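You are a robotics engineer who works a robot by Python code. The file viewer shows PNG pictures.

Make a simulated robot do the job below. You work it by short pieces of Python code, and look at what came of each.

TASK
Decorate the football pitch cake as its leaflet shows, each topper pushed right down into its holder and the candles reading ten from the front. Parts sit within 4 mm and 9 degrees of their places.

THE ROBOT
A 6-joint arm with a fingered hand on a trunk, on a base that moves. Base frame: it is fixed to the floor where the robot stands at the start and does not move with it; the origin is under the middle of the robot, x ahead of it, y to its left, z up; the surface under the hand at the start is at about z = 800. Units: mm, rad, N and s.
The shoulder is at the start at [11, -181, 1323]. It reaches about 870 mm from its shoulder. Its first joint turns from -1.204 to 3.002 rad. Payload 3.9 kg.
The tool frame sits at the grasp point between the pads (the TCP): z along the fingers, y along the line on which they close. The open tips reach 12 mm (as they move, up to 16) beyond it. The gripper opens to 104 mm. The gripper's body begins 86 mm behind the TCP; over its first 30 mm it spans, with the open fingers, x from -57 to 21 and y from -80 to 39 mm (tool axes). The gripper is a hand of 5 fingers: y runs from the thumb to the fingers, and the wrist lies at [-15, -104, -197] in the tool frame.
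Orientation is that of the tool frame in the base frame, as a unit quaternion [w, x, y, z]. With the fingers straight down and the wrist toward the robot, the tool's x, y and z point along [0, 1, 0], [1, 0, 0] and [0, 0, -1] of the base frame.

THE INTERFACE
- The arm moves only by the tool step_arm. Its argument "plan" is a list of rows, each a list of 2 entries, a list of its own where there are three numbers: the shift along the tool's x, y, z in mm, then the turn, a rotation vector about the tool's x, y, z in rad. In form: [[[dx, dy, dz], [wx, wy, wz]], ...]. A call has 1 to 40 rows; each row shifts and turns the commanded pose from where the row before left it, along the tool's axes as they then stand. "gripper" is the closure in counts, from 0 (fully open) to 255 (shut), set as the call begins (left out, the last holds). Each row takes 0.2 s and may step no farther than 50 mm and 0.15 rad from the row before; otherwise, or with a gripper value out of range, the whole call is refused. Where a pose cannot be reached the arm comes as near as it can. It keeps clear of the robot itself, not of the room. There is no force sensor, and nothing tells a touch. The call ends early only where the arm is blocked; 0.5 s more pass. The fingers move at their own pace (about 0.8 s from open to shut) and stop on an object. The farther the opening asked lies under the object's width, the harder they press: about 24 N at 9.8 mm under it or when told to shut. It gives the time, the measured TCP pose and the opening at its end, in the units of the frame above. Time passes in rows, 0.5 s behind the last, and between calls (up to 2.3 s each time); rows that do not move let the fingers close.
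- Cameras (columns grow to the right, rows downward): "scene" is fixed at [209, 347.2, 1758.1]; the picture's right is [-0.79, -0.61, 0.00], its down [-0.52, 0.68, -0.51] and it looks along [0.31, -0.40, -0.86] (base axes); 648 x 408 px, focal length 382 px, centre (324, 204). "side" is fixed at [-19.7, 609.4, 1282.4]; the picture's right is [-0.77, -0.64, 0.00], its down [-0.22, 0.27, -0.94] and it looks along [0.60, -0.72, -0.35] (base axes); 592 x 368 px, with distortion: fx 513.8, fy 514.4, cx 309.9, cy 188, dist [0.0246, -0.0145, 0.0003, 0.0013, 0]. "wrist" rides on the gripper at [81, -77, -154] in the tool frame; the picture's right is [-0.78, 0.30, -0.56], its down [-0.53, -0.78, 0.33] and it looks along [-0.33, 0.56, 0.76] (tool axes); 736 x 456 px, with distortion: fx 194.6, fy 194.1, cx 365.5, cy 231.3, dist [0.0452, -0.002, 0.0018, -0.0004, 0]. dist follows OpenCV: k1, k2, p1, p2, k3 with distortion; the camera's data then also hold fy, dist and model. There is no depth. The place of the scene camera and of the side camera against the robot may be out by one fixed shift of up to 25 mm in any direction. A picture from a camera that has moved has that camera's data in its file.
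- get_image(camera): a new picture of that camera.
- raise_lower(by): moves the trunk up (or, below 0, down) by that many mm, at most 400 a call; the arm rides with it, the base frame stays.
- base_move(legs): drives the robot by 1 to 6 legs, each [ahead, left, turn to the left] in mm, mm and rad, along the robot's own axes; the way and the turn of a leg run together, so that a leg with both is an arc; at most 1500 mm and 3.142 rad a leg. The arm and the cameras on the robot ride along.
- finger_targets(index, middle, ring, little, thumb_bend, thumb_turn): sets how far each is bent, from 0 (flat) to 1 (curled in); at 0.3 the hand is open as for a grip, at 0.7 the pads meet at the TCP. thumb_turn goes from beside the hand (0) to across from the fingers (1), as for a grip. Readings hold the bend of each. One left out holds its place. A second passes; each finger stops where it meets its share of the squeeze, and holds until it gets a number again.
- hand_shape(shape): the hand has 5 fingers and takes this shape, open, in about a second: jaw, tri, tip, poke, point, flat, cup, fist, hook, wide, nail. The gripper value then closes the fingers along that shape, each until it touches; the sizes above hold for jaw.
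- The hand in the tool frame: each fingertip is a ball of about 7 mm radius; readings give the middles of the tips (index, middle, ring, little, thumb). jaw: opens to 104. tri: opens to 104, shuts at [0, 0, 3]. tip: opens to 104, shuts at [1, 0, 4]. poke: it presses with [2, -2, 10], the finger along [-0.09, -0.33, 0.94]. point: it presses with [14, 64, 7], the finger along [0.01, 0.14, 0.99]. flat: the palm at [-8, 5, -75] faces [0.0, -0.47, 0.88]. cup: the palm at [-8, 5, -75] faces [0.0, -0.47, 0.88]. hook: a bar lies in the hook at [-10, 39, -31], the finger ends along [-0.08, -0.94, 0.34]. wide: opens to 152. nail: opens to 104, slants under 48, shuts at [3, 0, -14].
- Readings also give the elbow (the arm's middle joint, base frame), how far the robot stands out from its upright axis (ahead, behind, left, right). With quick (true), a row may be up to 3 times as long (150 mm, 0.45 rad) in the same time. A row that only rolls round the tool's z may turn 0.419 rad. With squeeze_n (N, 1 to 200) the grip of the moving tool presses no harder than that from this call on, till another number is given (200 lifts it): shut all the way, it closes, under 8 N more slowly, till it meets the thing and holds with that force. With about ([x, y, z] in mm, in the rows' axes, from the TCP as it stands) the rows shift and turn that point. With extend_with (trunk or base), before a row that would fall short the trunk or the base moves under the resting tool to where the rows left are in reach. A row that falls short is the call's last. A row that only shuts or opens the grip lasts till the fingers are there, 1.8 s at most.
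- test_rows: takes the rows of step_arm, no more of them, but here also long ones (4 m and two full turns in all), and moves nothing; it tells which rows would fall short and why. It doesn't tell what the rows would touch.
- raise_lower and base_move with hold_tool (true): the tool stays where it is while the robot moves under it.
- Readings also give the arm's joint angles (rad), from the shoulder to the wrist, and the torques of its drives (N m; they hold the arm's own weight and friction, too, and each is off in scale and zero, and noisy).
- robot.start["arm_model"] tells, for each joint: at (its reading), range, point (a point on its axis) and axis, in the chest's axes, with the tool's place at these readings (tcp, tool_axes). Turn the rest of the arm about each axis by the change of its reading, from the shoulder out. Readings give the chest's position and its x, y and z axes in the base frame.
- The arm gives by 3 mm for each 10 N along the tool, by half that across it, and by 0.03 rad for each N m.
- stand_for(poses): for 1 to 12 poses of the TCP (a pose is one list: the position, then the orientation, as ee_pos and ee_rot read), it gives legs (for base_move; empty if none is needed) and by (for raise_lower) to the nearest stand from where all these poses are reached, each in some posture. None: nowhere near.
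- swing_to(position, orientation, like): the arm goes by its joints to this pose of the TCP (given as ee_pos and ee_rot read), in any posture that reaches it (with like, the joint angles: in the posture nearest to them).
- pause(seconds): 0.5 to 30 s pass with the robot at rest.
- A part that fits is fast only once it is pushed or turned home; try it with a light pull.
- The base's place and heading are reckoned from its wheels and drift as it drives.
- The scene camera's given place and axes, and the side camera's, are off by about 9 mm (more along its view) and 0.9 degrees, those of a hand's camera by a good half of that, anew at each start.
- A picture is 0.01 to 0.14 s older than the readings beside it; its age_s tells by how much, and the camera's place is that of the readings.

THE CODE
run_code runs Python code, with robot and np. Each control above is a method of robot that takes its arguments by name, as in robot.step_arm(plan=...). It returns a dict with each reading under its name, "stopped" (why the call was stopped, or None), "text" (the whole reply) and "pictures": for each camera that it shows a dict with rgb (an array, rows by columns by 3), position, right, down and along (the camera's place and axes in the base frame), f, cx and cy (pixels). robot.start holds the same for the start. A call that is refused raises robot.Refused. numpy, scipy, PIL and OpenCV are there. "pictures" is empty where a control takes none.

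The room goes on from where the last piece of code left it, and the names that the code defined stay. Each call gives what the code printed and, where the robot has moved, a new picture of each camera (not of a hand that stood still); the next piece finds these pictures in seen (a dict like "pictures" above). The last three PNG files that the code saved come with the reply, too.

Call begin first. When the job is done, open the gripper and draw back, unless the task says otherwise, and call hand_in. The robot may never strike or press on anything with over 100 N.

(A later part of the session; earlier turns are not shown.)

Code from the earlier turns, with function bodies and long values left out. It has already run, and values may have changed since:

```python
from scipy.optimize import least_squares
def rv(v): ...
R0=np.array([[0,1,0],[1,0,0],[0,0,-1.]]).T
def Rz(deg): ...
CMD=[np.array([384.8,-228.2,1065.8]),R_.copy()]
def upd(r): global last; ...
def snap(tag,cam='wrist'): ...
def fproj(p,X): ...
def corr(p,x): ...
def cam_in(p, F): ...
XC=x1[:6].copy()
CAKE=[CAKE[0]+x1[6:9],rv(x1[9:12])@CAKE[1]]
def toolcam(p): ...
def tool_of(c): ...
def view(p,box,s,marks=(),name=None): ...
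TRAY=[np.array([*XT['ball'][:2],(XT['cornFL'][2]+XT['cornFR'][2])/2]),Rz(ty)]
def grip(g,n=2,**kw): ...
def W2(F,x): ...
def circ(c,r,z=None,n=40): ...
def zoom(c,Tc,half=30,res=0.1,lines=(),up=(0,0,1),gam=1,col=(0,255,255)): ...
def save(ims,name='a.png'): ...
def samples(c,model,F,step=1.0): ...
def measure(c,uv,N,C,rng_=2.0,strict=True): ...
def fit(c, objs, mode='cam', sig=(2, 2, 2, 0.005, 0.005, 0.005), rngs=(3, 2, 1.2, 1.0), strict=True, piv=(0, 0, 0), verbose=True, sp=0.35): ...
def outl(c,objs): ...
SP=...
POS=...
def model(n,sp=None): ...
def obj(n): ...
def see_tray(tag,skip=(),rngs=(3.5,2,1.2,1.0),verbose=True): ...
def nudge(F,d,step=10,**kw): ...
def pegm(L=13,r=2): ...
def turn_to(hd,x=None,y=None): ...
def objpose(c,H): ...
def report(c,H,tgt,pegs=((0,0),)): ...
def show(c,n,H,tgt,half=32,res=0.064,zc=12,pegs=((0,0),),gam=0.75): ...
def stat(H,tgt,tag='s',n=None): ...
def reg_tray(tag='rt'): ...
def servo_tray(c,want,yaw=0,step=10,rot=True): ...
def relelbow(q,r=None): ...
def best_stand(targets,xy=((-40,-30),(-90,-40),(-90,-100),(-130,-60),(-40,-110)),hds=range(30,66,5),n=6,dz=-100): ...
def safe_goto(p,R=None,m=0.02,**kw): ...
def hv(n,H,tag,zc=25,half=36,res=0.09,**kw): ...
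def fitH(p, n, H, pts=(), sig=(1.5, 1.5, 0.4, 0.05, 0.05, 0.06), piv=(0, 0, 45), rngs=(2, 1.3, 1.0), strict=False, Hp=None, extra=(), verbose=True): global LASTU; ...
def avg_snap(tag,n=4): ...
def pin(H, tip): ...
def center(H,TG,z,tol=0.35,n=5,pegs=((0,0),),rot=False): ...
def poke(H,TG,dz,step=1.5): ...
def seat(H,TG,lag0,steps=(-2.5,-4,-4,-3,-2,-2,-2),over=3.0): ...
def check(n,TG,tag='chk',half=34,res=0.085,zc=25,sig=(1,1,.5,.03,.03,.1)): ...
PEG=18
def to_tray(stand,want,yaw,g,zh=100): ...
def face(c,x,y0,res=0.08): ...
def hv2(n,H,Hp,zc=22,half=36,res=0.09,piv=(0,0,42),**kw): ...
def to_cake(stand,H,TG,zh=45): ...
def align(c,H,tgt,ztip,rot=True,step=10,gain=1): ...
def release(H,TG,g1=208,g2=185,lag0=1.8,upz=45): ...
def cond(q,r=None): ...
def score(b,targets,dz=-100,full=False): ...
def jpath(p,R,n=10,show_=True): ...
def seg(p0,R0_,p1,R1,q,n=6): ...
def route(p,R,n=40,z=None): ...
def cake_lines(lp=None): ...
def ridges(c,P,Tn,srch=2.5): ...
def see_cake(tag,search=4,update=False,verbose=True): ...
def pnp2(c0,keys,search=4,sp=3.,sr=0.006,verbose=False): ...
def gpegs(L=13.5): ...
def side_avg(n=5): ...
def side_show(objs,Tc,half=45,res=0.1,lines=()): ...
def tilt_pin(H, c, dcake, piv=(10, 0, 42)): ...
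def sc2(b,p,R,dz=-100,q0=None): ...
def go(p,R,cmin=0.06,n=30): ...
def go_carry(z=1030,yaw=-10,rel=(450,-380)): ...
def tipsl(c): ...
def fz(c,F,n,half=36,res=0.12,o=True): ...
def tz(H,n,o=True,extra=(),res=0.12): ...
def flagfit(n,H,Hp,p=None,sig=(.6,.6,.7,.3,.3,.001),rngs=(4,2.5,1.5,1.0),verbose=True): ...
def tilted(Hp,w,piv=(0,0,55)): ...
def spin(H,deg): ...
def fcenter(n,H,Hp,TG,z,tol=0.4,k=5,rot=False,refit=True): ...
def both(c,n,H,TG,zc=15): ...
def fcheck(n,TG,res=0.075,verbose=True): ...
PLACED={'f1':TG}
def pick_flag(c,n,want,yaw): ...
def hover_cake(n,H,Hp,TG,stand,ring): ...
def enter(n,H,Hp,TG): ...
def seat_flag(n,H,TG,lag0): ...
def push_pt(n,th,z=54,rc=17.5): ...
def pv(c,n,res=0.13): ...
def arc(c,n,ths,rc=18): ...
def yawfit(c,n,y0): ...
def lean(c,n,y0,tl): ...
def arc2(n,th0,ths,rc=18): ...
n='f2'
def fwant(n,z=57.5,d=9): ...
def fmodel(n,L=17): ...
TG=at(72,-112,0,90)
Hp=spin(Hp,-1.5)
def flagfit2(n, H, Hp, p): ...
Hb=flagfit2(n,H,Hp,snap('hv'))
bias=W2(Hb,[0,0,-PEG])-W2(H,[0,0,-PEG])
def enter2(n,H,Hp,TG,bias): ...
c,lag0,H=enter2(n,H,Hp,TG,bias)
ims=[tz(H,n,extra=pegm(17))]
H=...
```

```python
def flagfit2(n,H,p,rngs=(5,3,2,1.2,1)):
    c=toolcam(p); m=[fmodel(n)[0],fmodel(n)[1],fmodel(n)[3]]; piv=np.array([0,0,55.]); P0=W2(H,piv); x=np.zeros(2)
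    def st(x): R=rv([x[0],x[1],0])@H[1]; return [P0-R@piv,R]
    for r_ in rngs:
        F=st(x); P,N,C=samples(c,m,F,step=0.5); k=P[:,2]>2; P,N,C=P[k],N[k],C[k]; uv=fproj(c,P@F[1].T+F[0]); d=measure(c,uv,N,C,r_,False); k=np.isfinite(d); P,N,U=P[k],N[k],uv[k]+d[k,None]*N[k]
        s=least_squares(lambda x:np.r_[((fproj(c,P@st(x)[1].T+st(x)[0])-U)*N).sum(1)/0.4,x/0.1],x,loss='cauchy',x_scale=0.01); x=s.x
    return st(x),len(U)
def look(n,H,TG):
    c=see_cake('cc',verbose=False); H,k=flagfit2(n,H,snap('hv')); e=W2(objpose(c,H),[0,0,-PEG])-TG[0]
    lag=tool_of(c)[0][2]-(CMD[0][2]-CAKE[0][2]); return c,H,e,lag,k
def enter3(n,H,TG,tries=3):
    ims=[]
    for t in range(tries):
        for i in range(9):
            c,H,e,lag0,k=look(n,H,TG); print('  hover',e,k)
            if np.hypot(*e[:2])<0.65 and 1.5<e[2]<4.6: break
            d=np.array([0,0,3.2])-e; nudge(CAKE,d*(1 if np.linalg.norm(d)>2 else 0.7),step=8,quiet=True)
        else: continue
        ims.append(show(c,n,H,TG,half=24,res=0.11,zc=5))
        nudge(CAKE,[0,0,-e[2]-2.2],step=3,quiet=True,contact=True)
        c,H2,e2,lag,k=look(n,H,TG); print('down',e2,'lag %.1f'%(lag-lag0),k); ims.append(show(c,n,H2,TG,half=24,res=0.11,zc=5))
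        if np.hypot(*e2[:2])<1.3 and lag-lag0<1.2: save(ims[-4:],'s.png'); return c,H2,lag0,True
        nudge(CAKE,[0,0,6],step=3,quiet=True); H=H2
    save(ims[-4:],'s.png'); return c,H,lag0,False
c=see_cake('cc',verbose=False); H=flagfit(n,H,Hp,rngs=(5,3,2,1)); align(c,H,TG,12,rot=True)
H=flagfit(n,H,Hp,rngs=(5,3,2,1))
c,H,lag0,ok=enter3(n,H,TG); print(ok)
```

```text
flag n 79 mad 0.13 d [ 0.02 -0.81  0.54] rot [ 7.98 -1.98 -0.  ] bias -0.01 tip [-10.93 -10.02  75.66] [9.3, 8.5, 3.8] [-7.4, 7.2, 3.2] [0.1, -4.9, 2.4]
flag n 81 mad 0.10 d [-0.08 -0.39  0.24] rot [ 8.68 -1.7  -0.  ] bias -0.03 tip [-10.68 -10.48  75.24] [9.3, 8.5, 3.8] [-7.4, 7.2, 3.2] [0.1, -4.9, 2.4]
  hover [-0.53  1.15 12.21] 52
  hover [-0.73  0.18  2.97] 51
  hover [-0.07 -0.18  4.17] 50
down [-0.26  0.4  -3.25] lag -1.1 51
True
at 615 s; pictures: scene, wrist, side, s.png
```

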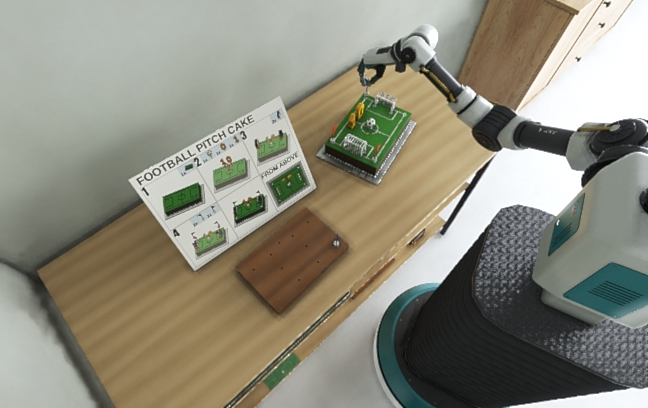

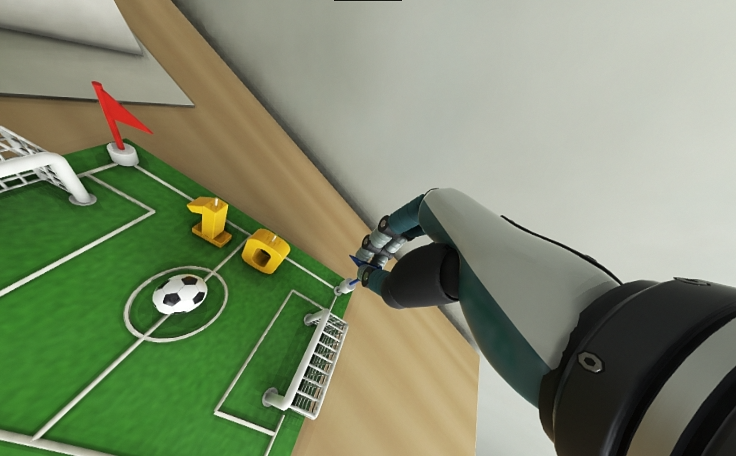

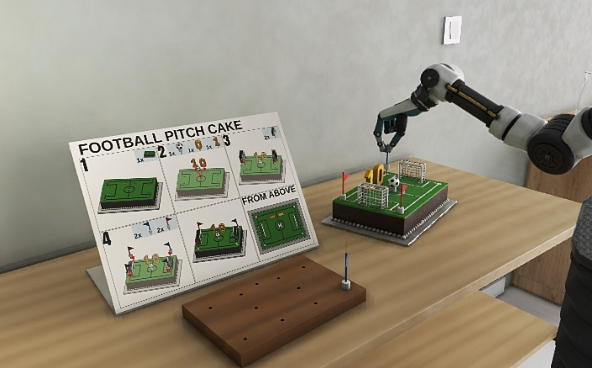

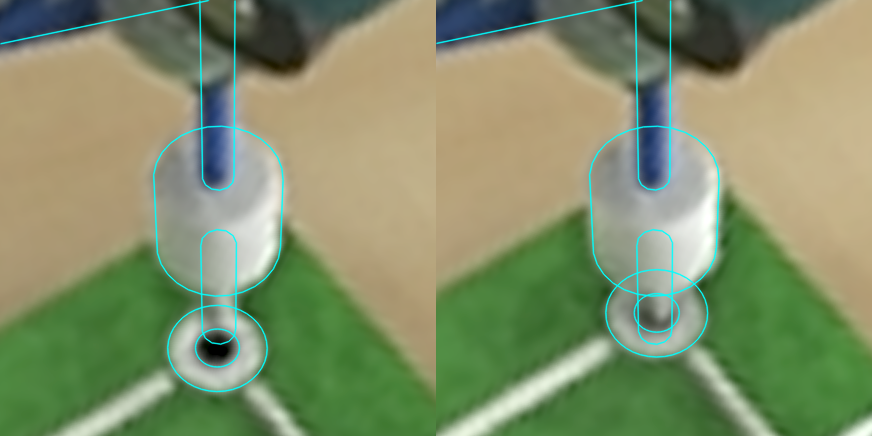

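```python
lag0=tool_of(c)[0][2]-(CMD[0][2]-CAKE[0][2])+0.5
c,z,ims=seat_flag(n,H,TG,lag0)
if z<-17.3:
    poke(H,TG,1.0); grip(228,n=2); grip(200,n=2)
    c,F,ims=fcheck(n,TG)
save(ims,'s.png')
```

```text
tip [-0.4   0.34 -7.32] lag -0.7 tq [22.44  6.8   1.22] 2.9
tip [ -0.29   0.06 -10.89] lag -0.3 tq [22.14  6.76  1.14] 2.9
tip [ -0.24   0.13 -14.39] lag -0.7 tq [22.47  6.41  1.28] 2.9
tip [ -0.96   0.19 -16.87] lag -0.7 tq [22.42  6.99  1.33] 2.9
tip [ -0.63  -0.27 -18.04] lag -0.4 tq [23.21  6.36  1.22] 2.8
tip [ -0.22   0.15 -18.36] lag 0.6 tq [21.15  5.77  0.93] 2.8
tip [ -0.74   0.28 -18.95] lag 1.2 tq [19.37  5.81  0.56] 3.1
tip [ -0.43  -0.01 -18.72] lag 0.4 tq [21.6   5.92  0.66] 3.1
open 12.0 tips [[8.7, 12.7, 4.0], [-9.3, 12.2, 4.1], [-23.5, -6.9, -57.7], [-36.5, -6.7, -63.1], [-0.1, -12.7, 3.4]] bend [0.67, 0.66, 0.97, 0.97, 0.66, 1.0]
open 23.1 tips [[9.1, 18.4, 4.4], [-8.6, 18.1, 4.0], [-24.7, -6.8, -55.9], [-36.2, -7.7, -62.1], [-0.1, -19.2, 2.9]] bend [0.62, 0.61, 0.95, 0.96, 0.62, 1.0]
fit n 125 mad 0.09 d [0.27 0.46 0.07] [ 0.05  0.47 -0.31] bias -0.07
f2 offset [0.27 0.46 0.07] rot [ 0.05  0.47 -0.31]
at 622 s; pictures: scene, wrist, side, s.png
```

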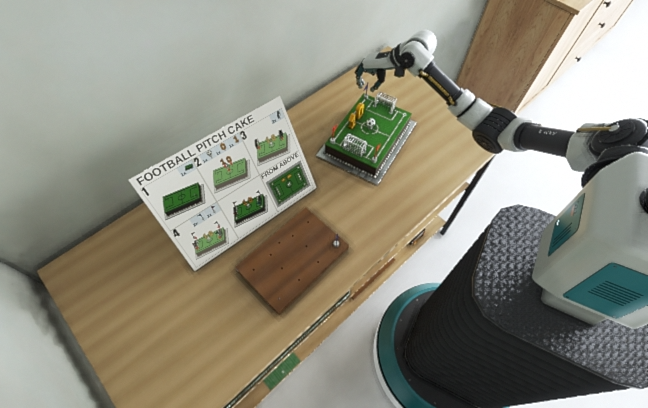

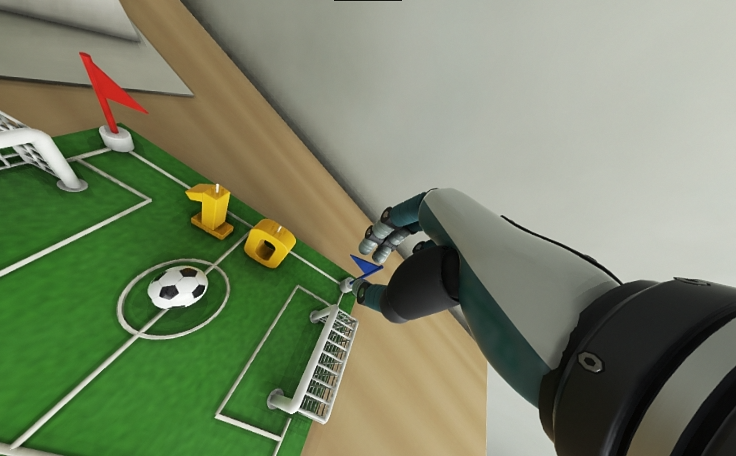

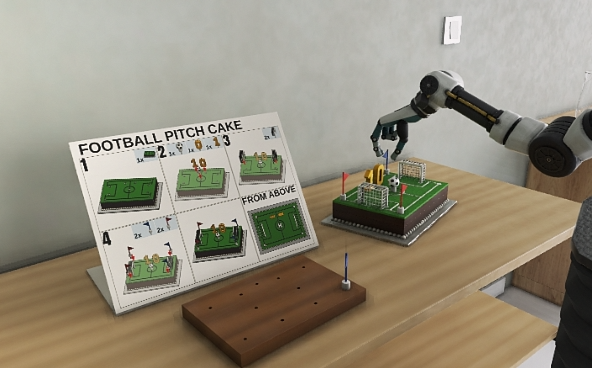

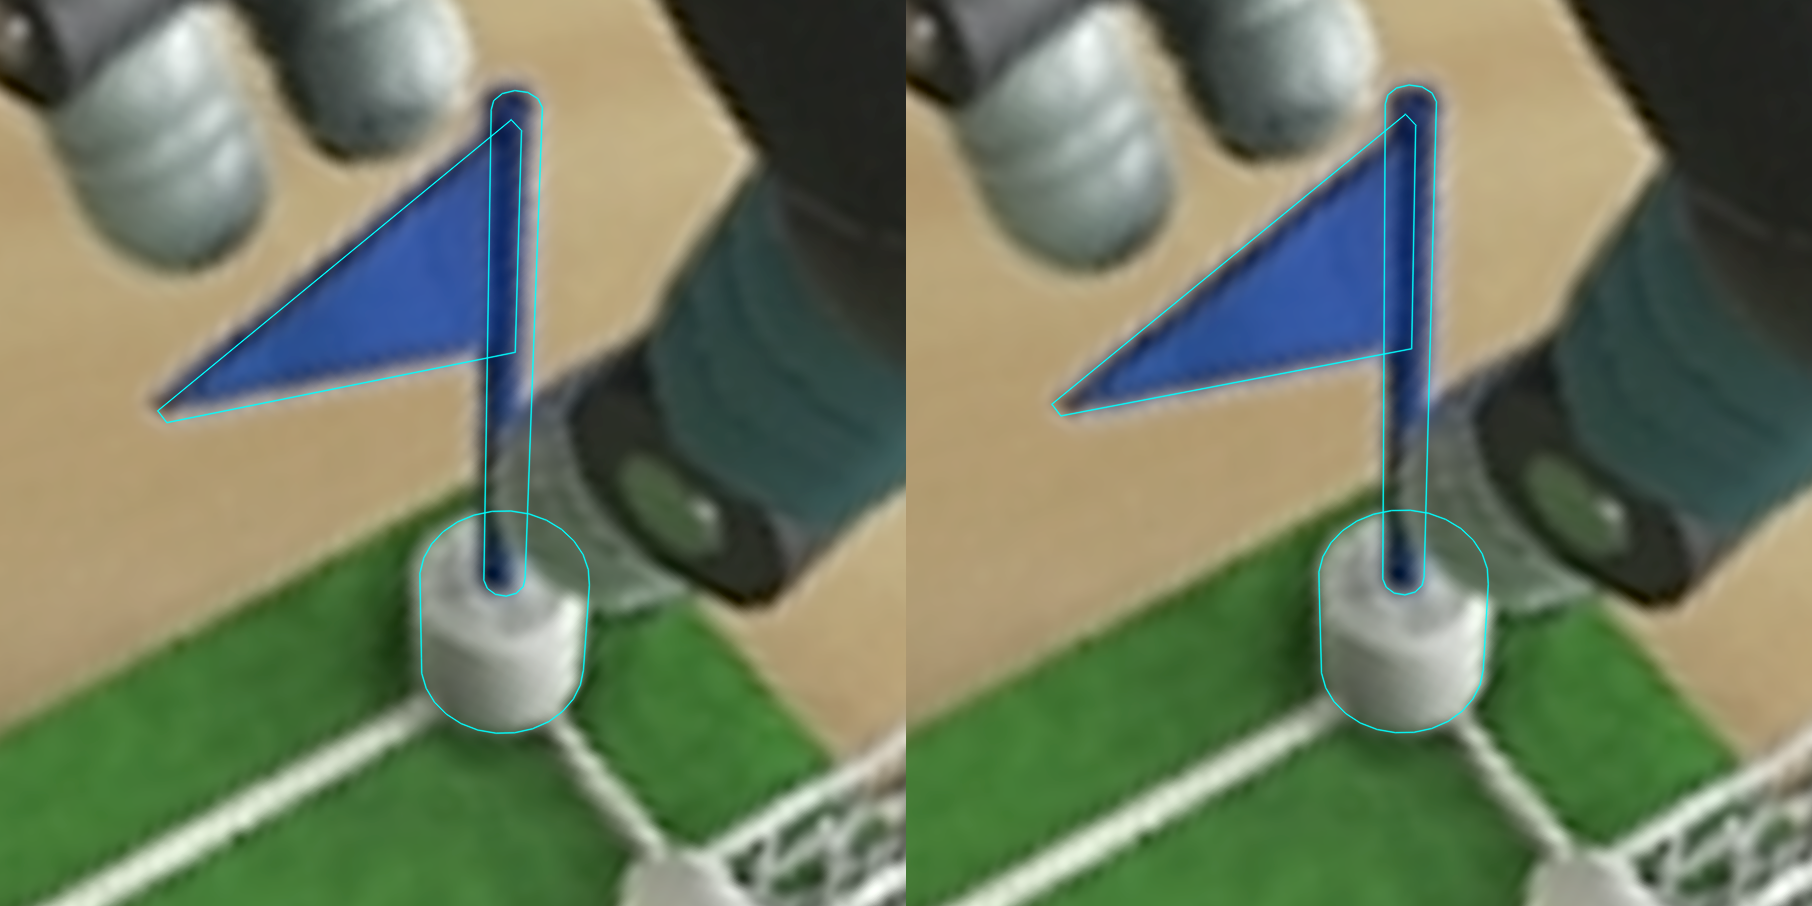

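```python
PLACED['f2']=TG
nudge(CAKE,[0,0,32],step=8,quiet=True); cball=see_cake('ball1',verbose=False)
safe_goto([CMD[0][0],CMD[0][1],1030],step=20)
go_carry()
n='f4'; POS[n][2]=131; want=fwant(n); YW=POS[n][2]-90; Rg=TRAY[1]@Rz(YW)@R0
ST=(-205,-130,51); print(score(ST,[(W2(TRAY,want),Rg),(W2(TRAY,[*want[:2],190]),Rg)],full=True))
r=turn_to(ST[2],ST[0],ST[1]); assert not r['stopped']; grip(190)
go(W2(TRAY,[*want[:2],170]),Rg); safe_goto(W2(TRAY,[*want[:2],115]),step=20)
p=snap('rt'); c0=cam_in(corr(p,XC),TRAY)
HOLES=[POS[k][:2] for k in('ball','c0','c1','f1','f3')]+[[-114.84,34.83]]+[[POS[k][0],POS[k][1]+s] for k in('gL','gR') for s in(30,-30)]
view(c0,(100,60,460,400),2.5,[(fproj(c0,l),(0,255,255),'l') for l in outl(c0,[obj(n)])+[circ([*h,0],3) for h in HOLES]],'r.png')
```

```text
at [ 648.  -495.9 1028. ] err [ 0.78  2.24 -2.  ] rot [-0.06  0.04 -0.29] open 23.1 q [ 0.9   0.53  1.35  0.58 -1.45 -0.13] 
direct [  0.27   0.08 297.93]
at [ 450.7 -467.9 1029.3] err [-0.64  0.69 -0.7 ] rot [-0.16 -0.16 -0.02] open 23.2 q [ 0.28  1.04  2.25  0.82 -1.62  0.71] 
(0.25, 0.25, 381, 1126, 0.206)
base [-202.1 -132.8] 51.16513110518252 tcp [ 375.4  -15.5 1029.1] cmd diff [-0.69  5.06 -0.9 ] [0.   0.   0.06]
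open 26.9 tips [[9.1, 19.6, 4.4], [-9.2, 19.8, 3.5], [-24.7, -6.8, -55.9], [-36.2, -7.7, -62.1], [0.9, -21.1, 2.3]] bend [0.6, 0.6, 0.95, 0.96, 0.6, 1.0]
direct [  0.29   0.1  215.56]
at [423.5  -2.5 995.5] err [-0.66 -0.29 -0.31] rot [-0.21 -0.15  0.02] open 27.0 q [ 0.42  0.71  2.02  0.49 -1.73  0.53] 
at [424.4  -3.8 941.3] err [ 0.24 -1.59  0.49] rot [-0.21 -0.15  0.02] open 27.0 q [ 0.31  0.67  1.98  0.42 -1.59  0.52]
at 634 s; pictures: scene, wrist, side, r.png
```

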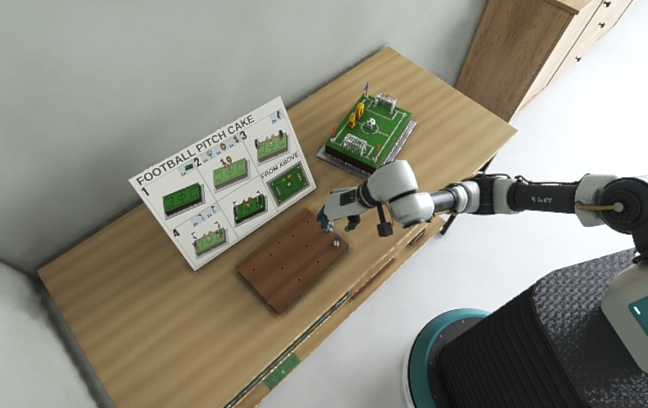

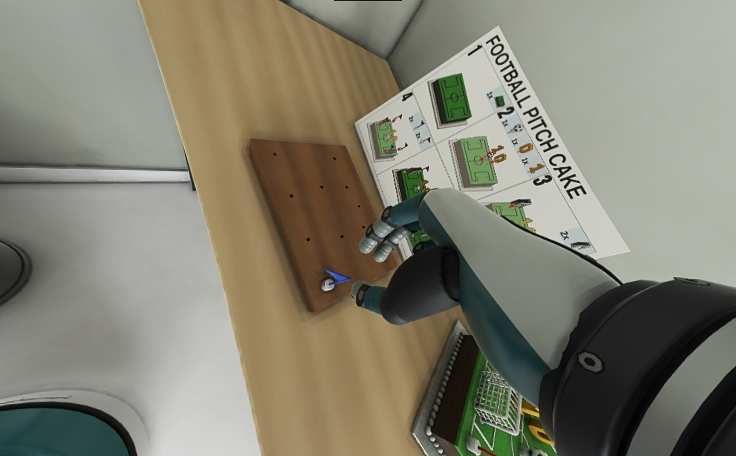

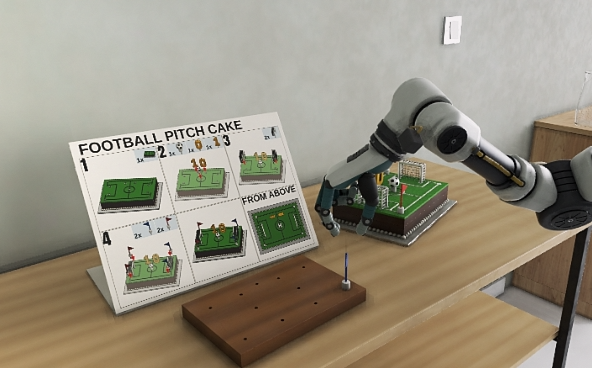

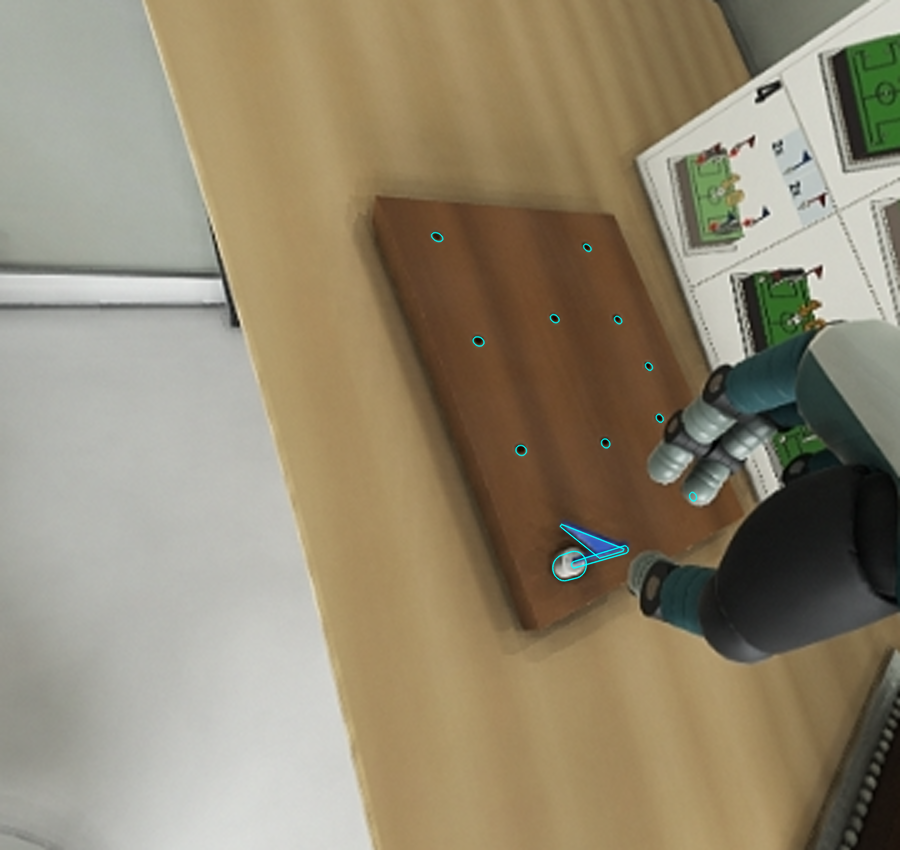

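```python
c=see_tray('t')
servo_tray(c,[*want[:2],82],YW); c=see_tray('t')
F,U=fit(c,[obj(n)],'obj',sig=(1.5,1.5,.3,.003,.003,.2),rngs=(3,2,1.2),strict=False)
save([zoom(c,W2(obj(n)[1],[0,0,38]),40,0.1,outl(c,[obj(n)])+tipsl(c),gam=.8)[0],zoom(c,W2(obj(n)[1],[0,0,38]),40,0.1,gam=.8)[0]],'s.png')
view(c,(100,60,460,400),2.5,[(fproj(c,l),(0,255,255),'l') for l in outl(c,[obj(n)])+[circ([*h,0],3) for h in HOLES]],'r.png')
```

```text
fit n 86 mad 0.12 d [ 0.52  0.68 -0.97] [-0.15 -0.08 -0.01] bias 0.09
tool in tray [-121.88  -99.18  116.59] yaw 41.01 z axis [ -0.    -0.22 -57.3 ]
fit n 117 mad 0.11 d [-1.16  0.84 -0.97] [-0.22 -0.04 -0.04] bias 0.04
tool in tray [-121.73  -98.54   82.41] yaw 40.88 z axis [  0.06  -0.19 -57.3 ]
fit n 120 mad 0.21 d [-0.06  0.01 -0.01] [0.24 0.   1.21] bias -0.17
at 635 s; pictures: scene, wrist, side, s.png, r.png
```

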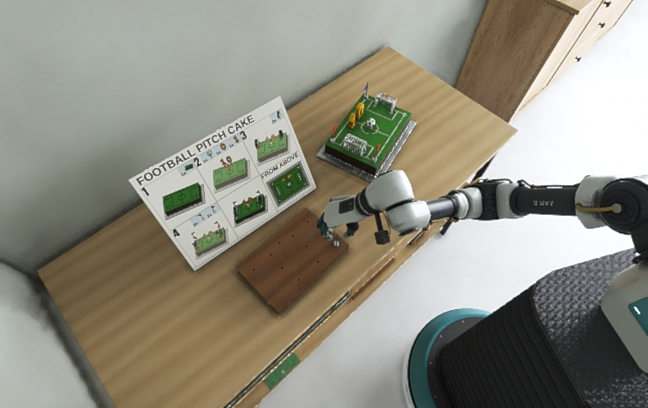

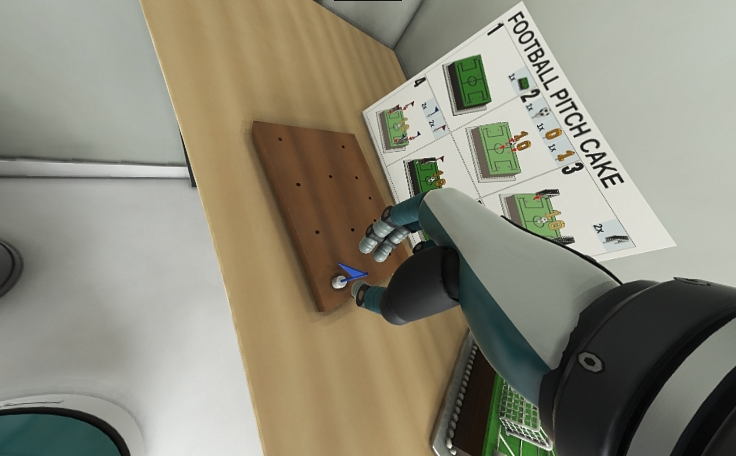

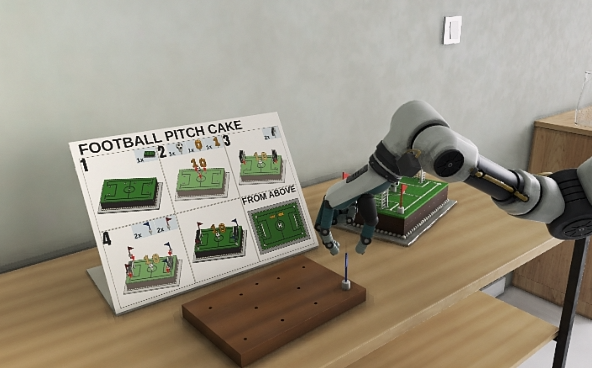

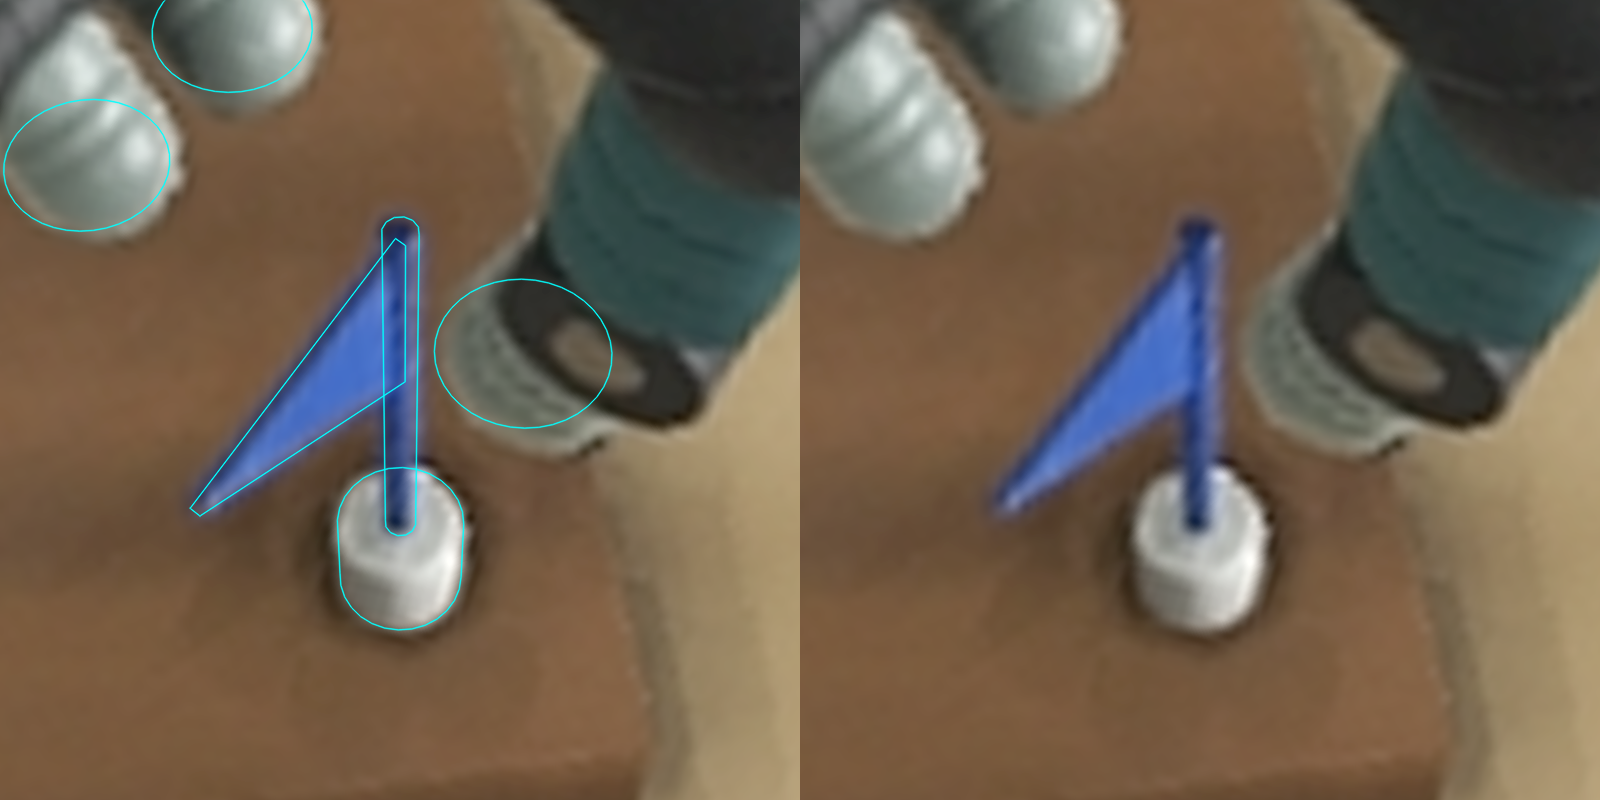

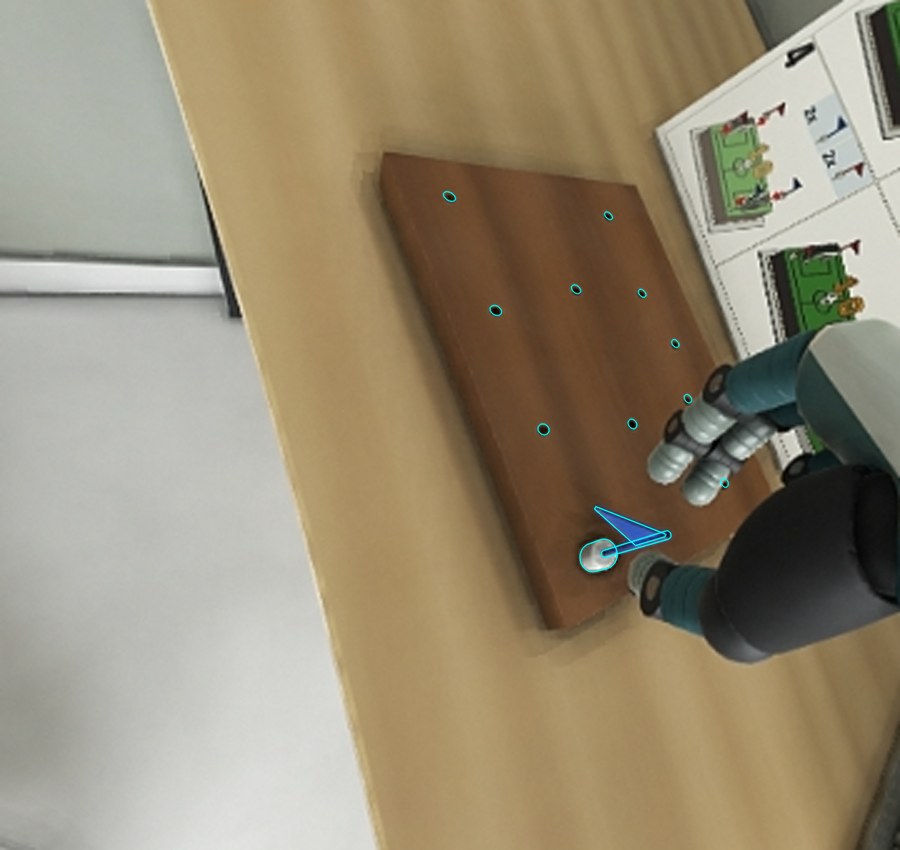

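```python
H0,H,ims=pick_flag(c,n,want,YW)
Hp=spin([H0[0]+[0,0.3,0],H0[1]],-5); H=spin(H,-5)
nudge(TRAY,[0,0,8],step=2.5,quiet=True); H=flagfit(n,H,Hp)
nudge(TRAY,[0,0,16],step=3,quiet=True); nudge(TRAY,[0,0,12],step=5,quiet=True)
H=flagfit(n,tilted(Hp,[3,0,0]),Hp,rngs=(6,4,2.5,1.5,1)); ims.append(tz(H,n,extra=pegm(17)))
save(ims,'s.png')
```

```text
tool in tray [-121.72  -98.55   67.56] yaw 40.96 z axis [ -0.04   0.51 -57.3 ]
tool in tray [-120.46  -98.5    55.8 ] yaw 41.03 z axis [  0.09   0.41 -57.3 ]
tool in tray [-120.7   -98.48   56.9 ] yaw 41.13 z axis [  0.02   0.5  -57.3 ]
H0 [-8.87 -0.89 56.84]
open 16.0 tips [[8.4, 14.4, 3.7], [-9.0, 14.3, 3.3], [-24.9, -7.1, -57.2], [-35.4, -8.2, -63.1], [-0.4, -13.6, 2.1]] bend [0.65, 0.65, 0.96, 0.97, 0.64, 1.0]
open 9.2 tips [[8.5, 12.4, 5.0], [-9.3, 12.4, 4.6], [-25.4, -7.1, -55.9], [-35.9, -9.1, -62.2], [-0.7, -13.1, 3.3]] bend [0.65, 0.66, 0.96, 0.96, 0.66, 1.0]
open 6.7 tips [[8.0, 9.0, 3.2], [-9.4, 9.0, 2.9], [-25.7, -6.9, -58.3], [-35.6, -7.6, -64.3], [0.0, -6.9, 2.6]] bend [0.7, 0.7, 0.97, 0.98, 0.68, 1.0]
open 0.0 tips [[8.3, 5.1, 4.4], [-9.3, 4.3, 4.2], [-25.1, -6.6, -63.3], [-36.0, -6.2, -68.7], [-0.1, -8.0, 3.3]] bend [0.71, 0.71, 1.0, 1.0, 0.69, 1.0]
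flag n 56 mad 0.13 d [0.27 0.02 0.21] rot [ 0.93  0.21 -0.  ] bias 0.00 tip [-8.44 -2.17 75.04] [8.3, 5.1, 4.4] [-9.3, 4.3, 4.2] [-0.1, -8.0, 3.3]
flag n 66 mad 0.16 d [0.41 0.07 0.22] rot [ 1.74 -0.23  0.  ] bias 0.02 tip [-8.88 -2.84 75.02] [8.3, 5.1, 4.4] [-9.3, 4.3, 4.2] [-0.1, -8.0, 3.3]
flag n 76 mad 0.15 d [0.59 0.06 0.43] rot [ 4.41  1.09 -0.  ] bias 0.00 tip [-7.01 -6.26 75.02] [7.5, 4.0, 3.6] [-8.6, 5.6, 3.8] [-0.1, -8.0, 3.3]
at 647 s; pictures: scene, wrist, side, s.png
```

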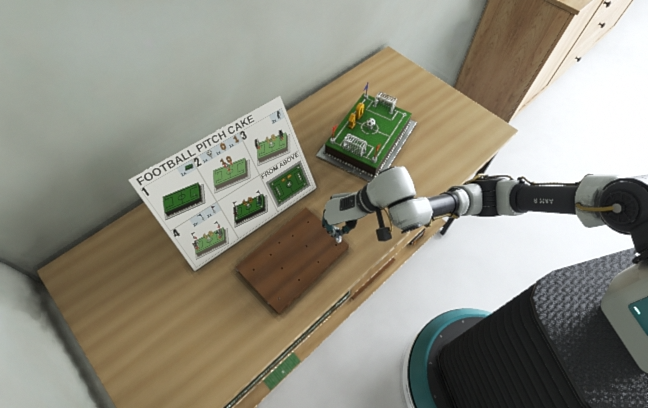

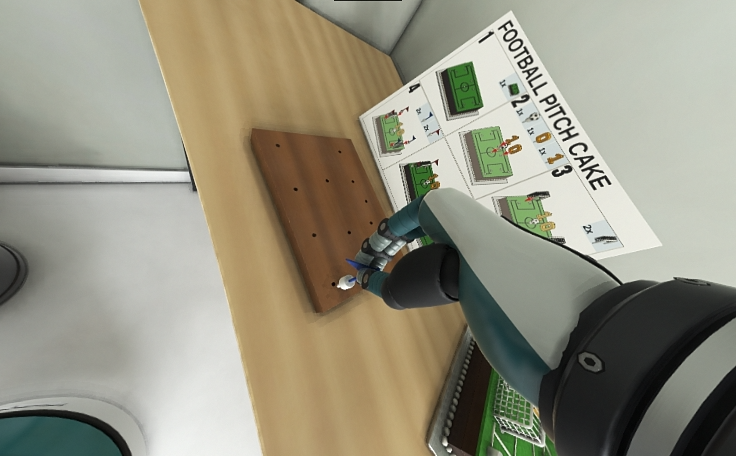

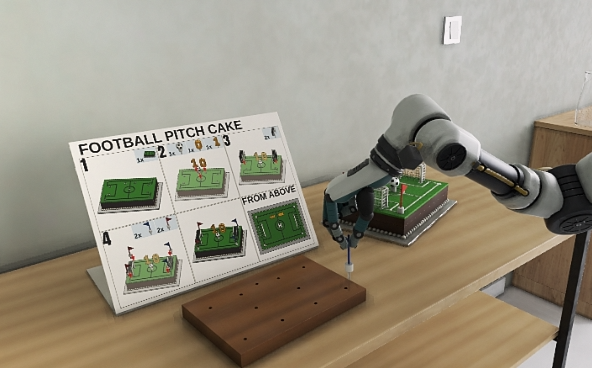

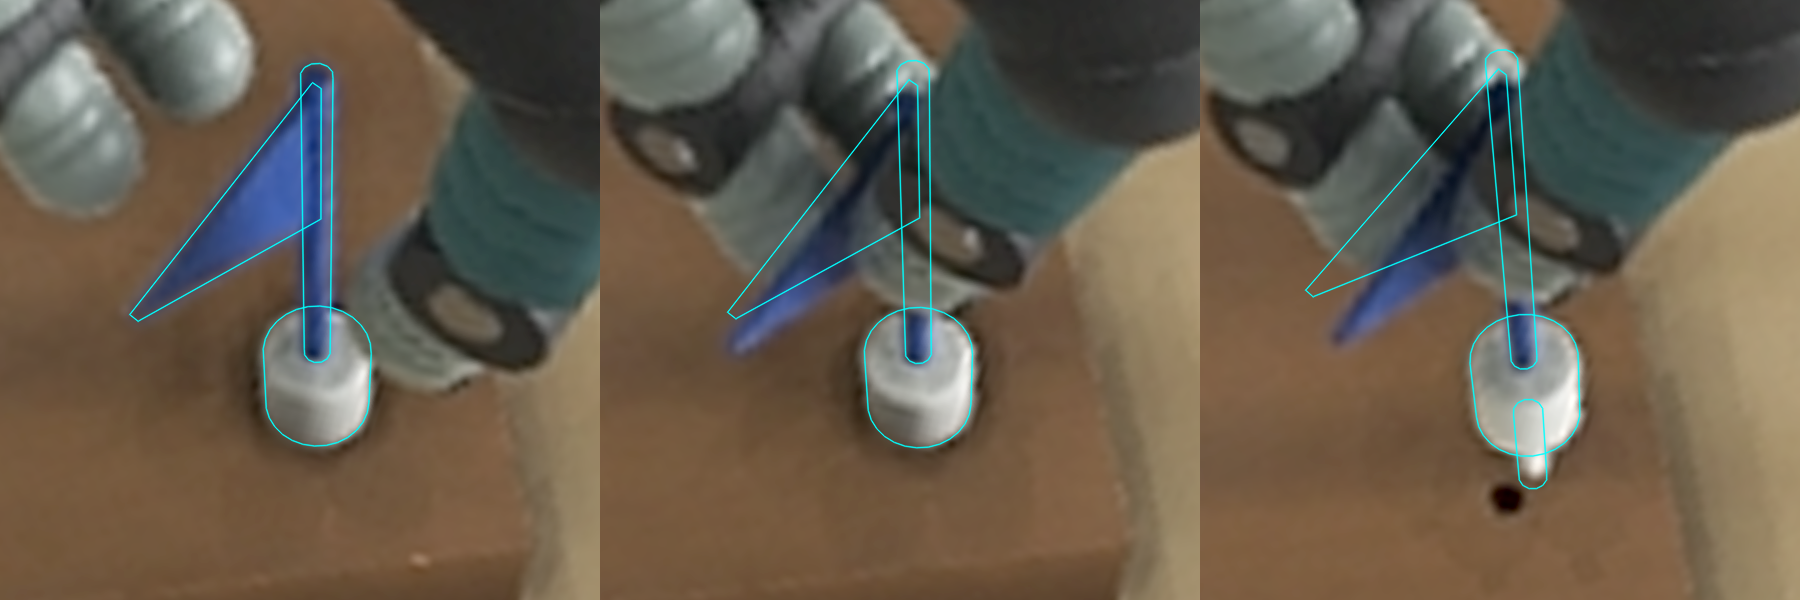

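```python
_fm=fmodel
def fmodel_p(n,L=17):
    z1,z0,Ln=SP['flag'][4:]; zm=(z0+z1)/2; h=lambda x:(z1-z0)/2*(1-x/Ln)
    pen=np.array([[x,y,z] for y in(-.6,.6) for x,z in((13,zm+h(13)),(13,zm-h(13)),(Ln,zm))],float)
    occ=np.array([[x,y,z] for y in(-1.5,1.5) for x in(5,17) for z in(zm-8,zm+8)],float)
    return _fm(n,L)+[(pen,'b'),(occ,None)]
def flagfit_p(n,H,Hp,**kw):
    global fmodel
    fmodel=fmodel_p
    try: return flagfit(n,H,Hp,sig=(1.2,1.2,.6,.3,.3,.2),**kw)
    finally: fmodel=_fm
Hp=spin([H0[0]+[0.8,-1.8,0],H0[1]],0)
H=flagfit_p(n,tilted(Hp,[3,0,0]),Hp,rngs=(4,3,2,1.2,1))
save([tz(H,n,extra=pegm(17),res=0.08),tz(H,n,o=False,res=0.08)],'s.png')
```

```text
flag n 112 mad 0.11 d [ 2.24 -0.53  0.35] rot [ 1.24 -1.77 -1.03] bias 0.06 tip [-8.23 -4.87 75.12] [7.5, 4.0, 3.6] [-8.6, 5.6, 3.8] [-0.1, -8.0, 3.3]
at 647 s; pictures: s.png
```

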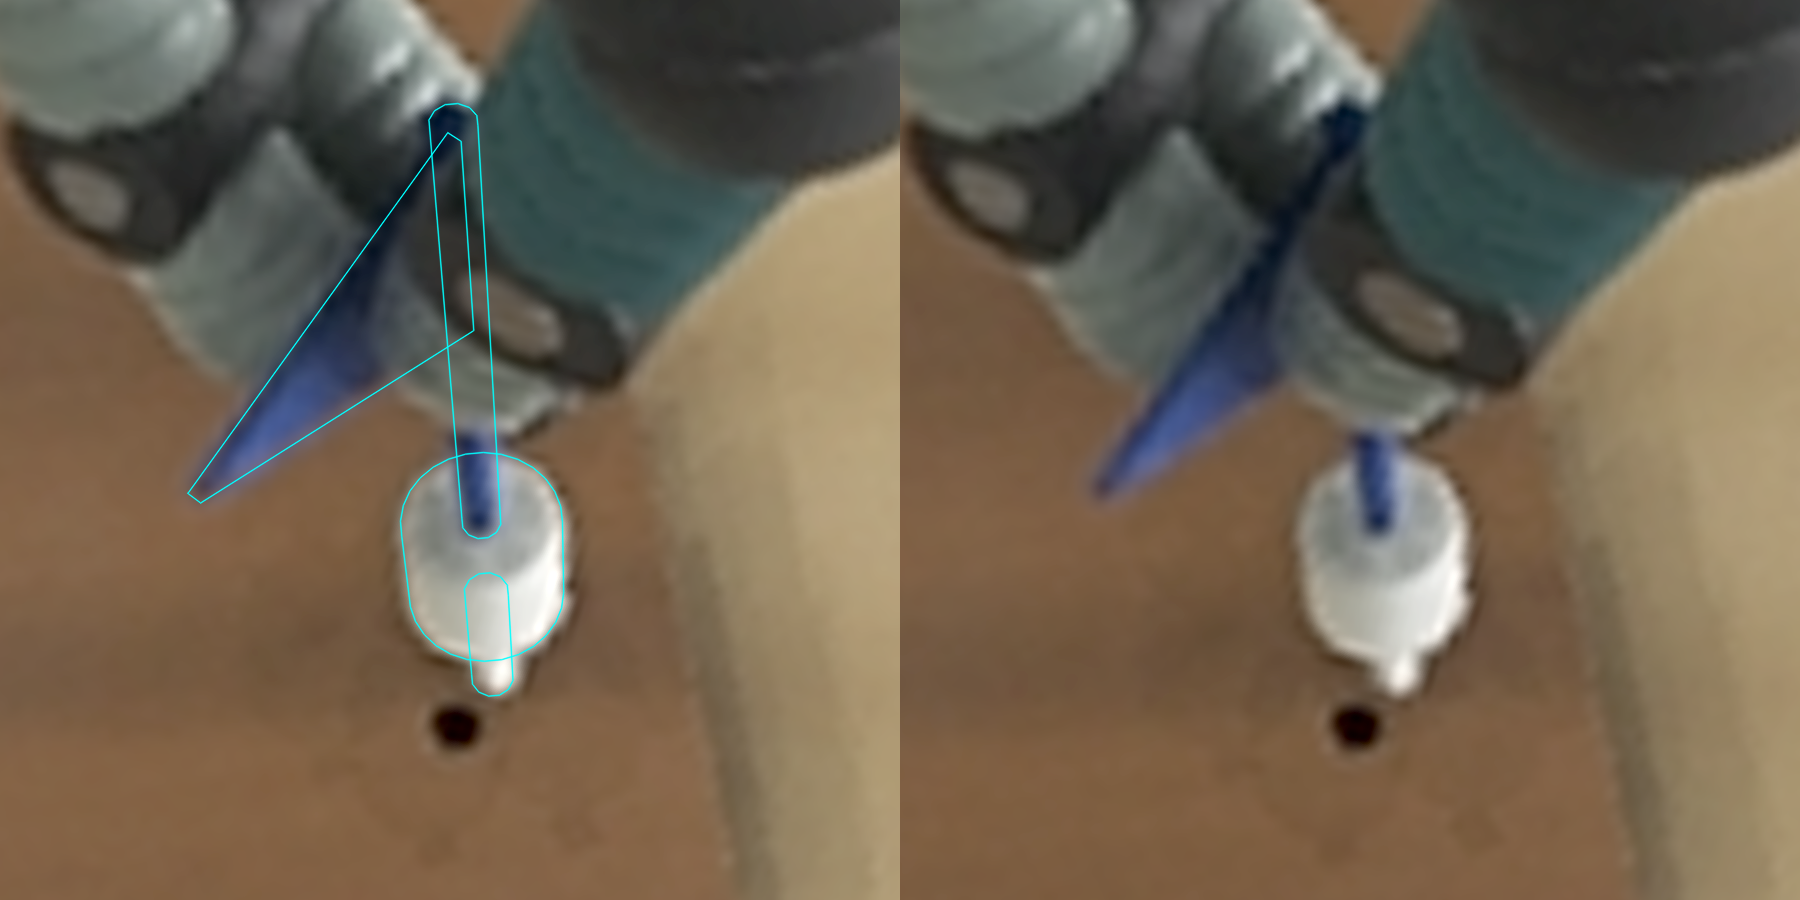

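```python
Hp=[W2(H,[0,0,55])-Hp[1]@[0,0,55],Hp[1]]
for i in range(6):
    nudge(TRAY,[0,0,3 if i%2==0 else -3],quiet=True); upd(robot.pause(seconds=1)); H=flagfit_p(n,H,Hp)
save([tz(H,n,extra=pegm(17),res=0.08),tz(H,n,o=False,res=0.08)],'s.png')
```

```text
flag n 112 mad 0.13 d [0.44 0.06 0.04] rot [ 1.3  -2.32 -0.98] bias 0.05 tip [-8.48 -4.9  75.12] [7.5, 4.0, 3.6] [-8.6, 5.6, 3.8] [-0.1, -8.0, 3.3]
flag n 120 mad 0.14 d [-0.34  0.69 -0.28] rot [ 4.04 -0.89 -2.67] bias 0.07 tip [-7.56 -7.74 74.69] [9.6, 4.8, 3.1] [-9.6, 4.7, 4.5] [0.3, -7.7, 1.5]
flag n 117 mad 0.14 d [-1.04  1.09 -0.36] rot [ 4.63  0.01 -5.18] bias 0.04 tip [-7.27 -8.07 74.56] [9.6, 4.8, 3.1] [-9.6, 4.7, 4.5] [0.3, -7.7, 1.5]
flag n 116 mad 0.12 d [-1.12  1.64 -0.41] rot [ 5.36  0.34 -6.68] bias 0.06 tip [-7.08 -8.46 74.43] [9.6, 4.8, 3.1] [-9.6, 4.7, 4.5] [0.3, -7.7, 1.5]
flag n 117 mad 0.12 d [-1.16  1.23 -0.38] rot [ 4.8   0.23 -5.63] bias 0.05 tip [-7.15 -8.17 74.52] [9.6, 4.8, 3.1] [-9.6, 4.7, 4.5] [0.3, -7.7, 1.5]
flag n 114 mad 0.11 d [ 0.48  0.47 -0.2 ] rot [ 4.5  -3.13 -4.17] bias 0.09 tip [-9.68 -8.4  74.59] [8.1, 2.7, 2.6] [-9.6, 4.7, 4.5] [0.3, -7.7, 1.5]
at 657 s; pictures: scene, wrist, side, s.png
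```

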